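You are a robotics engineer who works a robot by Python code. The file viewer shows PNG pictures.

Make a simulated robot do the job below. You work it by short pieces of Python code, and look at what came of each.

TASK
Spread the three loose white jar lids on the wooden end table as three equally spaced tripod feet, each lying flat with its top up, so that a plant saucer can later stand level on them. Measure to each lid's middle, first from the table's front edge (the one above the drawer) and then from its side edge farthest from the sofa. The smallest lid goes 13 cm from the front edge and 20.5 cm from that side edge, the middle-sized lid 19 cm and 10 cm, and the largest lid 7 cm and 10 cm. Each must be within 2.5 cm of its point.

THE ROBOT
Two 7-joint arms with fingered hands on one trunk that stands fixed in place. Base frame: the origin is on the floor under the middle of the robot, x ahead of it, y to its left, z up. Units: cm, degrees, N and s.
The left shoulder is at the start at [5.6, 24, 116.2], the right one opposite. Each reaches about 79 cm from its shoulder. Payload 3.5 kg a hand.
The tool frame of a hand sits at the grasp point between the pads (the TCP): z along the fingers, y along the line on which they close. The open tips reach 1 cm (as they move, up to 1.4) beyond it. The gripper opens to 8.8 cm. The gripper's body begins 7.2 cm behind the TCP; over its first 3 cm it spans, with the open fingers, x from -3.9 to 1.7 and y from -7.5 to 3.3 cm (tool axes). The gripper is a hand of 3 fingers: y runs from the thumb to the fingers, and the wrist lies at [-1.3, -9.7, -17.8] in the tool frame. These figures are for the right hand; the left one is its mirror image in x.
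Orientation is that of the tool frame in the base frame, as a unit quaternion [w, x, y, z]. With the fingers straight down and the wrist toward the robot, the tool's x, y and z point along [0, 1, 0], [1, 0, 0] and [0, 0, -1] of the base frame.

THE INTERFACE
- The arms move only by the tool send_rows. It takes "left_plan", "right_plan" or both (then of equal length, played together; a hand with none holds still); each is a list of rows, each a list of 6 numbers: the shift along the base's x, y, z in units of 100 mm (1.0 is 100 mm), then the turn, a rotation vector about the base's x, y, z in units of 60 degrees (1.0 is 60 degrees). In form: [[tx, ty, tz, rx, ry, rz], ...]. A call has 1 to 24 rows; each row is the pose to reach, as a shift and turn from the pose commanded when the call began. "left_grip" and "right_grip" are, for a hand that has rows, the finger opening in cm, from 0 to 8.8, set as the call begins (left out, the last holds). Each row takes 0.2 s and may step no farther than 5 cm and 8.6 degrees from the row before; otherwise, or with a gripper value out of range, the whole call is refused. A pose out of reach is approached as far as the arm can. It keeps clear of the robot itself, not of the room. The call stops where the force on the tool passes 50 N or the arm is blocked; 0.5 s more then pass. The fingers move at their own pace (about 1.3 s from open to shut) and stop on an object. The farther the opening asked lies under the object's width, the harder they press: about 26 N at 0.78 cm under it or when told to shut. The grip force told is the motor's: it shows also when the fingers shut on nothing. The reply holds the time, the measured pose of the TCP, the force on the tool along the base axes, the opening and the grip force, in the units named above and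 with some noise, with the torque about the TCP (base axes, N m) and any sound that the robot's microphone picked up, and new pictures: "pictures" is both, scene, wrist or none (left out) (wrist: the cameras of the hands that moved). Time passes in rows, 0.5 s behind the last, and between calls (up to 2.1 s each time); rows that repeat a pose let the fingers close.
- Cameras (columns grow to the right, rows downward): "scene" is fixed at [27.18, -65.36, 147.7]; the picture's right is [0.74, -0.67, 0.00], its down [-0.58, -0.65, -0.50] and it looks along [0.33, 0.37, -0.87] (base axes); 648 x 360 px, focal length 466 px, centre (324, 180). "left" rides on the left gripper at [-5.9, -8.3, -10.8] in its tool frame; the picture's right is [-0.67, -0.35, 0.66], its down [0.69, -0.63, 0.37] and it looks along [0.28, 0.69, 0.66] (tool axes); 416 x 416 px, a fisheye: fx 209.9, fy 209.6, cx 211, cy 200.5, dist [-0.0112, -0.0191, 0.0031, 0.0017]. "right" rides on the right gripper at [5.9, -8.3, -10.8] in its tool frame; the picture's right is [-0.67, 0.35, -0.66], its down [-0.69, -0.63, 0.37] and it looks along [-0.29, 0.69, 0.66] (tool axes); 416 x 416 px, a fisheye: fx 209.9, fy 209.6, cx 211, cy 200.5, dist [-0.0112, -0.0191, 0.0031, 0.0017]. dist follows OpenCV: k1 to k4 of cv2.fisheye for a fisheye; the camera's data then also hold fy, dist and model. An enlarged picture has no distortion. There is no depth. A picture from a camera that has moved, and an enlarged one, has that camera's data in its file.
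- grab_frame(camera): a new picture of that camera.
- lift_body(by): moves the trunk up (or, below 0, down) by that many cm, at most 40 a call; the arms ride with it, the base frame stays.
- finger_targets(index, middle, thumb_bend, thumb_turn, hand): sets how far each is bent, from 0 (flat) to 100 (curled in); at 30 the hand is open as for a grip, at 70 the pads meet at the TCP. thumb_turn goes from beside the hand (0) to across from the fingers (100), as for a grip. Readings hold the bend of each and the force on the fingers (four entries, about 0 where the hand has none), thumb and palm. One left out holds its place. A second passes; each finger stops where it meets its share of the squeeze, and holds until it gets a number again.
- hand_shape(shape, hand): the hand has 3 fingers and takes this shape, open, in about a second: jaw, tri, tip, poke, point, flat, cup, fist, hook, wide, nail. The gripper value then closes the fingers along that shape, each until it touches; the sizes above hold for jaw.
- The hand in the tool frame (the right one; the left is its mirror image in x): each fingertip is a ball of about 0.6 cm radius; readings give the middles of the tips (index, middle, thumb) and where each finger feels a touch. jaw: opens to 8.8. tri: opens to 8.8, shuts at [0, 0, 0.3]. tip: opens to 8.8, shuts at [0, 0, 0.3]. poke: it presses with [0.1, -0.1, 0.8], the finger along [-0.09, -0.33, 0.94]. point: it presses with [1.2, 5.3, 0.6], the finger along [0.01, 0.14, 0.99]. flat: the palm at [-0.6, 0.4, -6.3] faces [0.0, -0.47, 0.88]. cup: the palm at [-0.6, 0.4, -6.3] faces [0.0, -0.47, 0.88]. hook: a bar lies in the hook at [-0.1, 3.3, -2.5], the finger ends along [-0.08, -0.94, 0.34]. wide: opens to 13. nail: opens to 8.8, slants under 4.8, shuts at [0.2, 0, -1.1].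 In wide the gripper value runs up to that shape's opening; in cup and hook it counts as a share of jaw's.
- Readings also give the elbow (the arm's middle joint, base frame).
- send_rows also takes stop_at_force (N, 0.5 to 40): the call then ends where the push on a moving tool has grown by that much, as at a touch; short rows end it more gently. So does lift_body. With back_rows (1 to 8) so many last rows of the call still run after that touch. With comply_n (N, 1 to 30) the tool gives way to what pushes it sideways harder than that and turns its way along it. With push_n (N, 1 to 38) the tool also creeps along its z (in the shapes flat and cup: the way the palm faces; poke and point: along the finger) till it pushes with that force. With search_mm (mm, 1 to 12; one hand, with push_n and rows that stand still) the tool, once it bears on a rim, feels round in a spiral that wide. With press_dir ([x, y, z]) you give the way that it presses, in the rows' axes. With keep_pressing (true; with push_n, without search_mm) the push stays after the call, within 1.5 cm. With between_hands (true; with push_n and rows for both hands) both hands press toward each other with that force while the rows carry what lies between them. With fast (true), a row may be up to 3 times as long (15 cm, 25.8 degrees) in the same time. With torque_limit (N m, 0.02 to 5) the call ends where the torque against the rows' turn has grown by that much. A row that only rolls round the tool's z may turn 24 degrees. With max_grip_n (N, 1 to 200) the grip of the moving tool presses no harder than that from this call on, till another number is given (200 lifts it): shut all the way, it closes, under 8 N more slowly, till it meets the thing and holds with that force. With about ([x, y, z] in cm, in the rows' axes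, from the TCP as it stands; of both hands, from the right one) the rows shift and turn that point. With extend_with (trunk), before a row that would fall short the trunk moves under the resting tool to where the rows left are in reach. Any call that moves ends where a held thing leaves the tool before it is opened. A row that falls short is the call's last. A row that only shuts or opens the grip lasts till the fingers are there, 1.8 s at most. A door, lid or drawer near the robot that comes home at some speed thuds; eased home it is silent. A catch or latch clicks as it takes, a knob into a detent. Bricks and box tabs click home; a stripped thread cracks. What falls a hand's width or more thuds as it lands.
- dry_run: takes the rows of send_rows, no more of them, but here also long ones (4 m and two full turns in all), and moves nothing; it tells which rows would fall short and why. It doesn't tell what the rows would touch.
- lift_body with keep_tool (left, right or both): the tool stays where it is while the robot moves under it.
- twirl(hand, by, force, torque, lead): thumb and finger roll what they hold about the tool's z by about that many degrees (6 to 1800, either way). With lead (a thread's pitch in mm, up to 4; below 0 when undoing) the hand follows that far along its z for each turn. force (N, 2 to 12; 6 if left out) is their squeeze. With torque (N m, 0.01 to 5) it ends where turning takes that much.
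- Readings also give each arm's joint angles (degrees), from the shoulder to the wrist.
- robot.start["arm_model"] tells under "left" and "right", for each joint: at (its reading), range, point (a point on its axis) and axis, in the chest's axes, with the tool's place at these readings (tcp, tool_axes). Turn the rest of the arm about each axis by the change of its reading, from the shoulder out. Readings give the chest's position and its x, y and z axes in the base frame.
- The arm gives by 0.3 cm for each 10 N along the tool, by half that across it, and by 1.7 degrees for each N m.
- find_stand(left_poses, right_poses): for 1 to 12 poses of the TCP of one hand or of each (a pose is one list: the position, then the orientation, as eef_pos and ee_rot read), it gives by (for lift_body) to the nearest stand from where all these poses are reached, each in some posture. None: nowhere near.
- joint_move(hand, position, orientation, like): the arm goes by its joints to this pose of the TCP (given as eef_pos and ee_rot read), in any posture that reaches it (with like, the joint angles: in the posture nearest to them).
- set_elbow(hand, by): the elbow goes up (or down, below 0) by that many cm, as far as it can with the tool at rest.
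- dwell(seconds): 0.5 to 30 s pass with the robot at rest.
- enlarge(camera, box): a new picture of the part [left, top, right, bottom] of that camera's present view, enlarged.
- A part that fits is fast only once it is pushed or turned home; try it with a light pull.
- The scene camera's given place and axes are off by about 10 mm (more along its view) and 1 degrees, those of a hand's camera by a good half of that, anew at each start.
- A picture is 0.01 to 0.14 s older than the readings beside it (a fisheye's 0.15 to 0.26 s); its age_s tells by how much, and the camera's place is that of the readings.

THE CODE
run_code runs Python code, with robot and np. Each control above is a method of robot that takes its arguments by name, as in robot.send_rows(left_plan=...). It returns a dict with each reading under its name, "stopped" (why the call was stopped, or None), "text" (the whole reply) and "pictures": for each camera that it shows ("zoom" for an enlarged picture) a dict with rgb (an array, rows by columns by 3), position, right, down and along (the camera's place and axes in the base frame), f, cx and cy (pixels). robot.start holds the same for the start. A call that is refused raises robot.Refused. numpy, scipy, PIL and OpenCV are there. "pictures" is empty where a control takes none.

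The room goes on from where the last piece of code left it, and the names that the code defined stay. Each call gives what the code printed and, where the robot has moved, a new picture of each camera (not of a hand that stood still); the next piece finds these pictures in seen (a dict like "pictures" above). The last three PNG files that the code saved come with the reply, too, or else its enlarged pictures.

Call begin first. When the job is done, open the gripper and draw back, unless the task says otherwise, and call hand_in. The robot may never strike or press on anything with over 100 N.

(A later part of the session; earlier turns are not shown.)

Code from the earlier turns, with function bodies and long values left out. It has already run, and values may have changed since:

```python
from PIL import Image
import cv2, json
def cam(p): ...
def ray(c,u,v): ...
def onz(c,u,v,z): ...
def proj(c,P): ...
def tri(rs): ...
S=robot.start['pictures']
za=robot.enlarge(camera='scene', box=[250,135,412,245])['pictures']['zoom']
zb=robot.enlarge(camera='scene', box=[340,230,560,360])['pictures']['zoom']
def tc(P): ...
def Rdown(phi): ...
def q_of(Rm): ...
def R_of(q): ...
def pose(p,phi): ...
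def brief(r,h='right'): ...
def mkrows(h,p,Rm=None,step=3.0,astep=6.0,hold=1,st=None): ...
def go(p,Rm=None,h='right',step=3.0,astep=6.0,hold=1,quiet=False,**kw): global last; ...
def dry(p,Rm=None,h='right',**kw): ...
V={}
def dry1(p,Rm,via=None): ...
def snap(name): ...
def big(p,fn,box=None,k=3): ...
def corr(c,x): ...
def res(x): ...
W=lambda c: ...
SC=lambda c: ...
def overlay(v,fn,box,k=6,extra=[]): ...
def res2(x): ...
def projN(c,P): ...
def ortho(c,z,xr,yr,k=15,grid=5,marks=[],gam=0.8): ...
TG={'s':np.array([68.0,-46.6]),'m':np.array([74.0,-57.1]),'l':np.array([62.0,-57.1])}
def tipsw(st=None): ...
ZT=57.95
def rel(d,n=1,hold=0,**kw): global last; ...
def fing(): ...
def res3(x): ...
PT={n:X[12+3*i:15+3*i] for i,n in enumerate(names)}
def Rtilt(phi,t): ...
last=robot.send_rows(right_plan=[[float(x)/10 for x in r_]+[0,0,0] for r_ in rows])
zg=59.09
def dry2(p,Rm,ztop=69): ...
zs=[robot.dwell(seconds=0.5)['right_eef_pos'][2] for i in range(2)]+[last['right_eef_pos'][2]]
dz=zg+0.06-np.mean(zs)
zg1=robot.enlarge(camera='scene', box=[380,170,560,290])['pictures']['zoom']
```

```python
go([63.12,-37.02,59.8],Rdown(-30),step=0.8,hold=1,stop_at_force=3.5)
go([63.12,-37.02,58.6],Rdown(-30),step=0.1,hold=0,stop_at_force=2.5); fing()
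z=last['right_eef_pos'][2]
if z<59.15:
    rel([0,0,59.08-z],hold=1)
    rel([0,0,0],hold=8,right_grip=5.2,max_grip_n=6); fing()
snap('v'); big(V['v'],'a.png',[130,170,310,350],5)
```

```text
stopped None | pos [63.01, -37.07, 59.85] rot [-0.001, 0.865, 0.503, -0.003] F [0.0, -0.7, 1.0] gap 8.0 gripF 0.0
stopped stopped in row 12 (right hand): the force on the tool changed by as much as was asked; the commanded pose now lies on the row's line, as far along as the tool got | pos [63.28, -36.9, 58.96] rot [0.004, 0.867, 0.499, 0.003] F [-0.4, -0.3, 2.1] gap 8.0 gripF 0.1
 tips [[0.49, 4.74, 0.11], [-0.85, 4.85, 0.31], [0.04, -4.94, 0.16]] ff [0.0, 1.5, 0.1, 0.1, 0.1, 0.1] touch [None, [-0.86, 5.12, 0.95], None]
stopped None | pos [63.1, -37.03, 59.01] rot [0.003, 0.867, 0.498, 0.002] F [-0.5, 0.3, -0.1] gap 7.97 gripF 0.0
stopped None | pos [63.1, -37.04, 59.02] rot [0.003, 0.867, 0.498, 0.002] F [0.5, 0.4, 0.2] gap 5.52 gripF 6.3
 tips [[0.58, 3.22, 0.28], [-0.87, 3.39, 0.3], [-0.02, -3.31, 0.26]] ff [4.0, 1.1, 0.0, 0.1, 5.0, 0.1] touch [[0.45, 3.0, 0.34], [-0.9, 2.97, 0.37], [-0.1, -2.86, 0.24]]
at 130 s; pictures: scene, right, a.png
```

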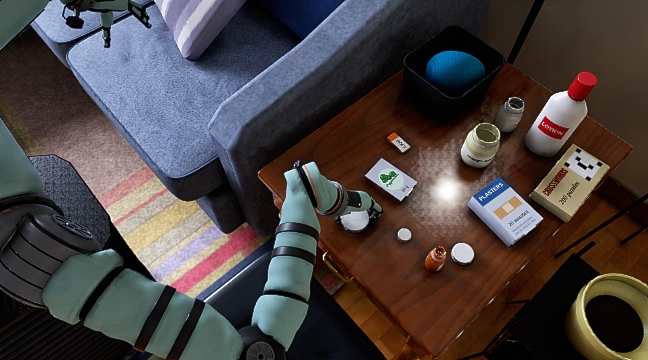

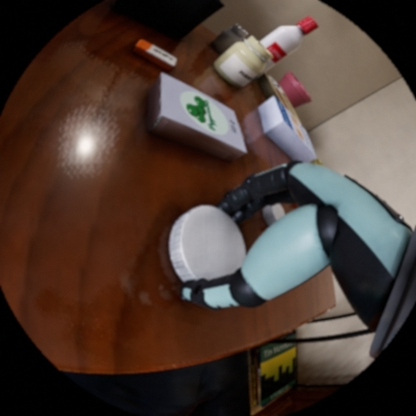

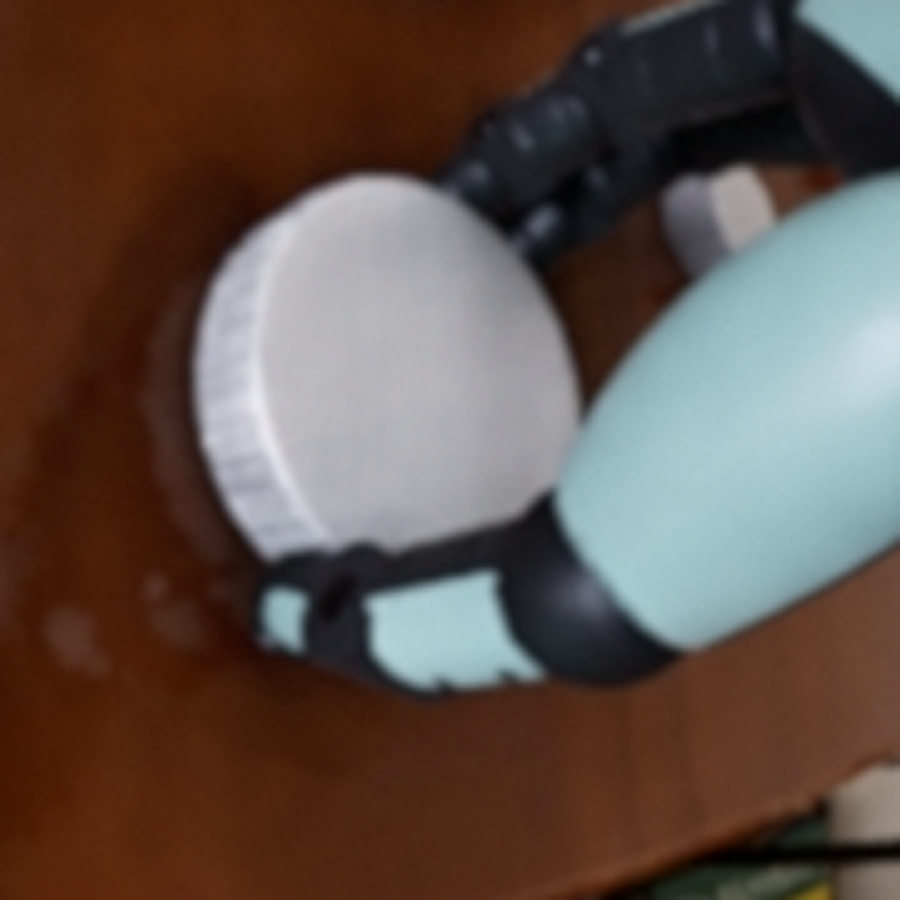

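```python
zg=59.02
r=rel([0,0,2.4],n=4,hold=1); fing()
assert r['stopped'] is None and r['right_finger_gap']>5.25
go([62.5,-37.5,68.5],Rdown(-30),step=2,hold=0)
go([62.0,-57.1,68.5],Rdown(-66),step=2,astep=4,hold=2); print(last['right_elbow'],last['right_joint angles'])
go([62.0,-57.1,64],Rdown(-66),step=0.8,hold=1)
go([62.0,-57.1,60.5],Rdown(-66),step=0.5,hold=3,stop_at_force=3.5); fing()
snap('w')
zg1=robot.enlarge(camera='scene', box=[330,200,510,320])['pictures']['zoom']; Image.fromarray(zg1['rgb']).save('b.png')
```

```text
stopped None | pos [63.24, -37.02, 61.53] rot [0.003, 0.867, 0.498, 0.001] F [0.2, 0.6, 0.2] gap 5.52 gripF 5.7
 tips [[0.58, 3.22, 0.28], [-0.87, 3.39, 0.3], [-0.02, -3.31, 0.26]] ff [3.9, 1.3, 0.1, 0.0, 5.0, 0.0] touch [[0.45, 2.98, 0.28], [-0.95, 2.86, 0.26], [-0.1, -2.83, 0.15]]
stopped None | pos [62.4, -37.25, 68.41] rot [-0.002, 0.865, 0.502, 0.0] F [-1.0, 0.9, 0.0] gap 5.5 gripF 5.6
stopped None | pos [62.1, -57.26, 68.5] rot [0.0, 0.978, 0.209, 0.0] F [0.7, 0.0, 0.2] gap 5.63 gripF 5.9
[27.88, -51.94, 84.73] [50.2, 86.4, -15.4, 86.7, 80.4, -102.3, 110.6]
stopped None | pos [61.86, -57.04, 64.06] rot [-0.001, 0.978, 0.206, 0.0] F [-0.1, 0.4, -0.3] gap 5.63 gripF 6.1
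stopped None | pos [62.1, -57.04, 60.39] rot [-0.001, 0.978, 0.206, 0.0] F [0.1, -0.7, -0.9] gap 5.4 gripF 6.0
 tips [[0.56, 3.31, 0.35], [-0.92, 3.42, 0.43], [-0.03, -3.22, 0.3]] ff [3.8, 1.8, 0.1, 0.0, 5.4, 0.0] touch [[0.49, 2.93, 0.29], [-0.91, 2.89, 0.35], [-0.14, -2.83, 0.13]]
at 139 s; pictures: scene, right, b.png
```

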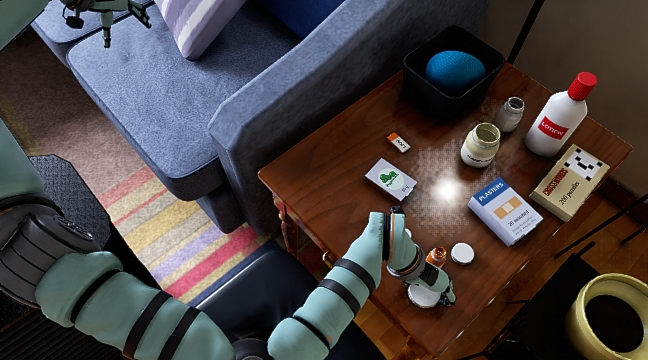

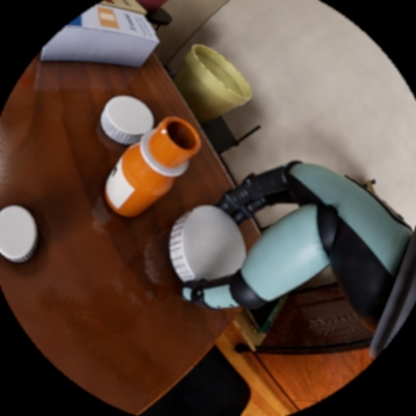

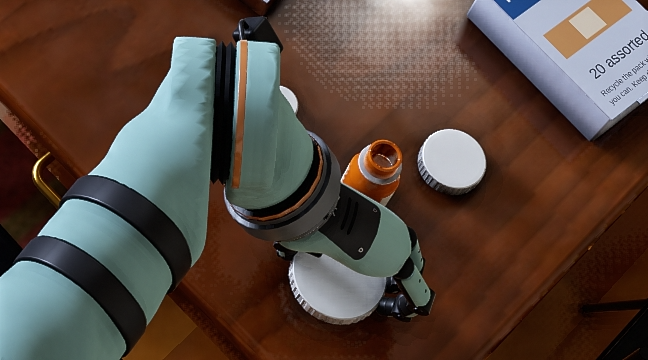

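```python
dz=zg+0.04-last['right_eef_pos'][2]
r=rel([-0.05,0,dz],n=7,hold=1); fing()
assert r['stopped'] is None
rel([0,0,0],hold=5,right_grip=7.8); fing()
rel([0,0,3],n=5); rel([0,0,9],n=5,hold=3); snap('x')
go([60,-60,73],Rdown(-10),step=2,astep=5,hold=3); snap('y')
go([48,-32,80],Rdown(0),step=3,hold=2)
zh=robot.enlarge(camera='scene', box=[310,200,590,360])['pictures']['zoom']; Image.fromarray(zh['rgb']).save('b.png')
mk=[(*TG[k],r_) for k,r_ in zip('sml',(1.4,2.12,3.05))]
Image.fromarray(np.hstack([ortho(W(V[v]),ZT+1.4,(52,82),(-70,-42),k=20,marks=mk) for v in 'xy'])).save('a.png')
```

```text
stopped None | pos [62.11, -57.22, 59.11] rot [0.0, 0.978, 0.206, 0.0] F [-0.4, -0.8, 0.3] gap 5.4 gripF 6.0
 tips [[0.56, 3.31, 0.35], [-0.92, 3.42, 0.43], [-0.03, -3.22, 0.3]] ff [3.7, 1.8, 0.0, 0.0, 5.5, 0.0] touch [[0.51, 3.05, 0.29], [-0.84, 2.94, 0.3], [-0.09, -2.82, 0.13]]
stopped None | pos [62.11, -57.22, 59.09] rot [-0.001, 0.978, 0.206, 0.0] F [-0.1, -0.3, 0.4] gap 7.87 gripF 0.0
 tips [[0.51, 4.48, 0.29], [-1.02, 4.5, 0.37], [-0.07, -4.52, 0.31]] ff [0.1, 0.0, 0.1, 0.0, 0.0, 0.1] touch None
stopped None | pos [62.08, -57.25, 62.08] rot [0.0, 0.978, 0.206, 0.0] F [-0.2, -0.1, -0.3] gap 7.87 gripF 0.0
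stopped None | pos [61.99, -57.3, 71.02] rot [-0.001, 0.978, 0.206, 0.0] F [0.7, -0.4, 0.6] gap 7.87 gripF 0.0
stopped None | pos [59.97, -60.01, 73.18] rot [0.003, 0.765, 0.644, 0.002] F [-0.2, 0.1, 0.0] gap 7.87 gripF 0.1
stopped None | pos [48.06, -32.08, 79.76] rot [-0.005, 0.708, 0.706, -0.002] F [-1.0, -0.4, -0.8] gap 7.87 gripF 0.2
at 153 s; pictures: scene, right, b.png, a.png
```

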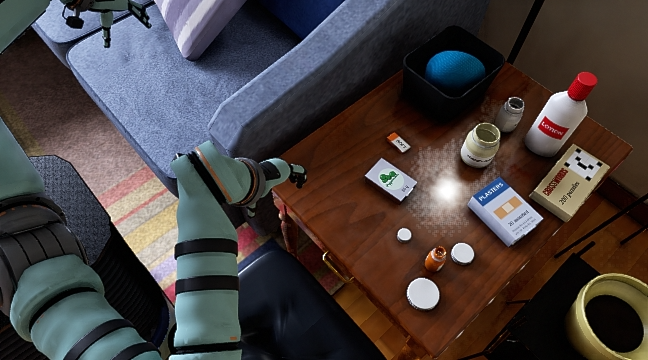

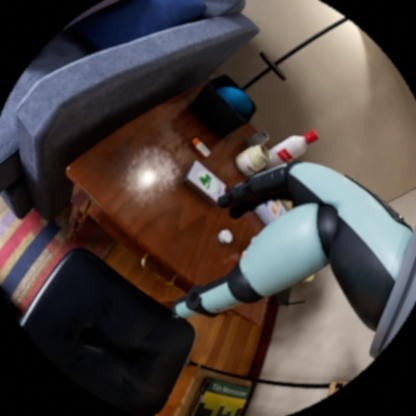

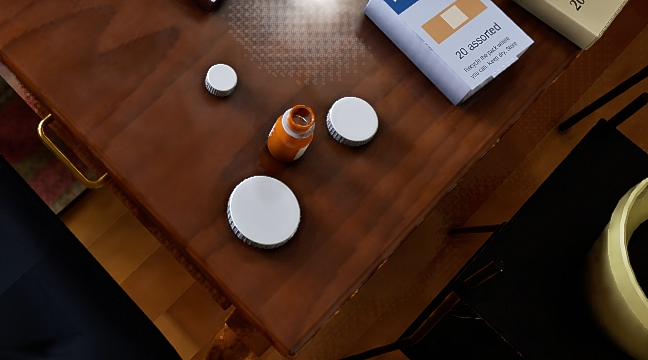

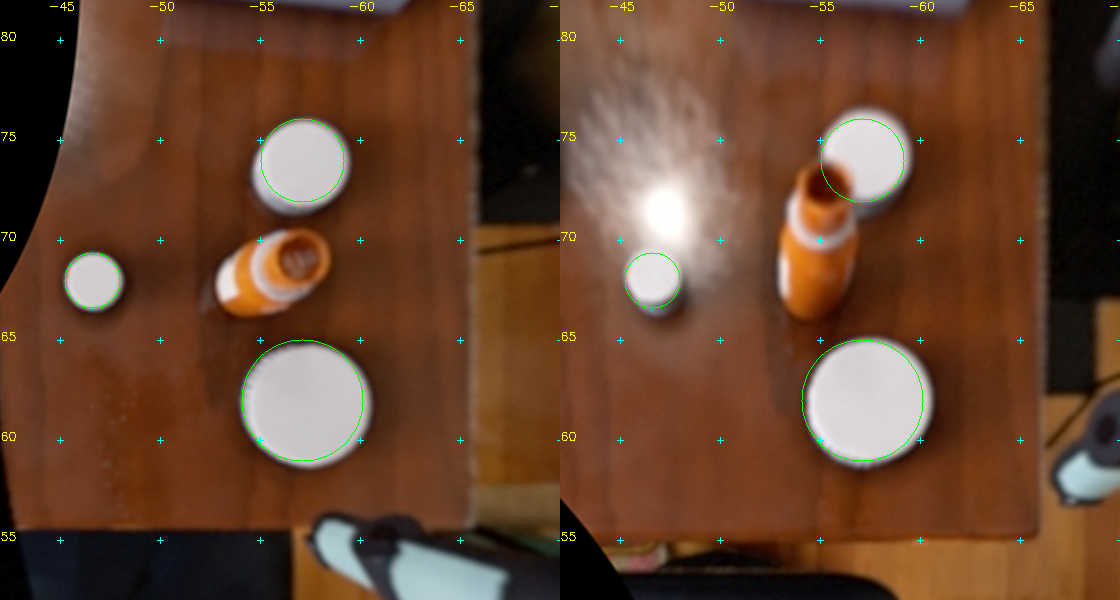

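```python
go([44,-34,80],Rdown(0),right_grip=8.8,hold=2)
c=SC(zh)
FRc=onz(c,291,357,ZT-0.2); FLc=onz(SC(za),84,123,ZT-0.2); BRc=onz(SC(S['scene']),633,148,ZT-0.2)
ex=(BRc-FRc)/np.linalg.norm(BRc-FRc); ey=(FLc-FRc)/np.linalg.norm(FLc-FRc)
for nm,uv,t in [('small',(221.5,77.5),(13,20.5)),('middle',(352.5,118.5),(19,10)),('large',(264.5,209.5),(7,10))]:
    P=onz(c,*uv,ZT+1.45)-FRc; m=np.array([P@ex,P@ey]); print(nm,m,'error',round(float(np.linalg.norm(m-t)),2))
print('bottle shift',onz(c,302,116,PT['bt'][2])-onz(SC(zb),296,60,PT['bt'][2]))
g=robot.grab_frame(camera='scene')['pictures']['scene']['rgb']
Image.fromarray(cv2.resize(np.vstack([S['scene']['rgb'][:,240:],g[:,240:]]),None,fx=1.6,fy=1.6,interpolation=cv2.INTER_CUBIC)).save('a.png')
```

```text
stopped None | pos [43.85, -33.93, 80.08] rot [0.005, 0.707, 0.707, 0.002] F [-0.2, 0.0, 0.7] gap 8.19 gripF 0.0
small [13.02 20.18] error 0.32
middle [18.84  9.77] error 0.29
large [6.82 9.4 ] error 0.62
bottle shift [ 0.07 -0.02  0.  ]
at 154 s; pictures: scene, right, a.png
```

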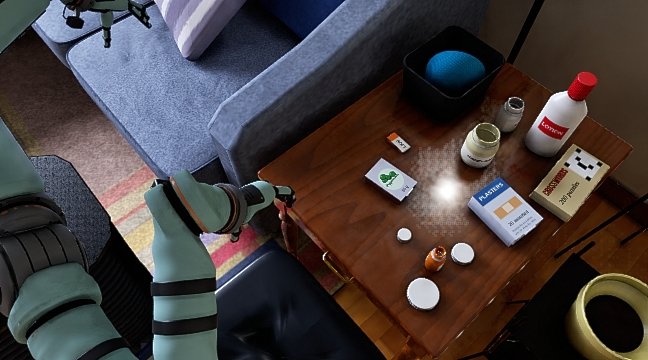

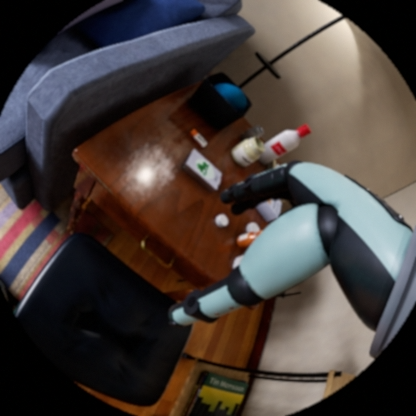

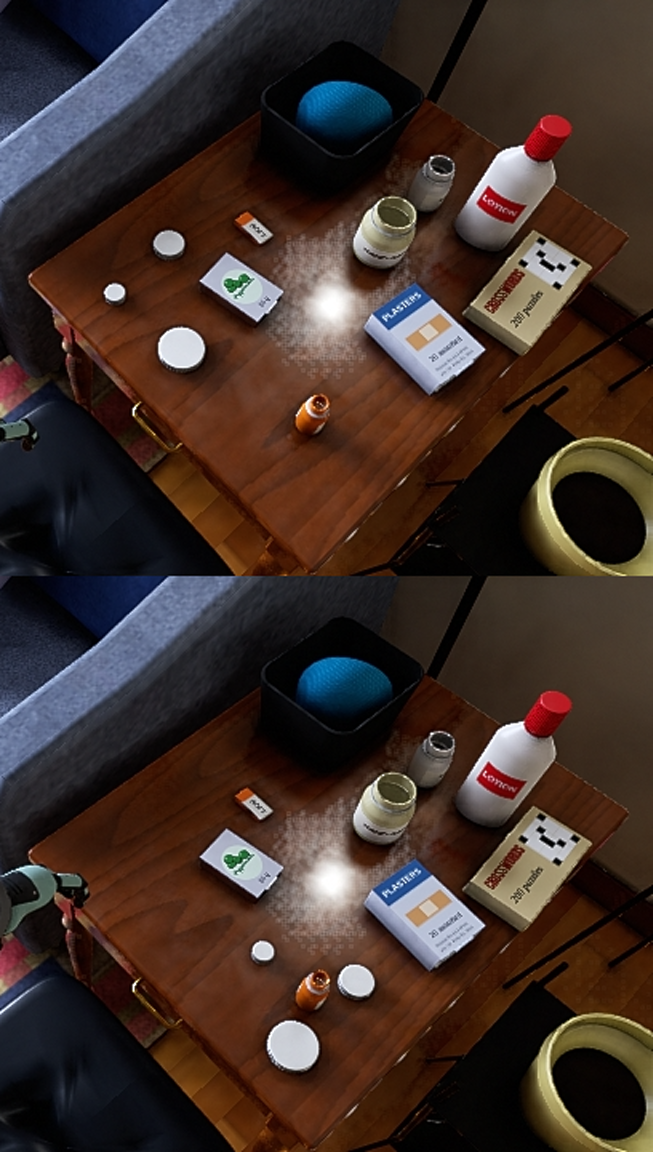

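Request:
hand_in()

```text
Handed in.
```

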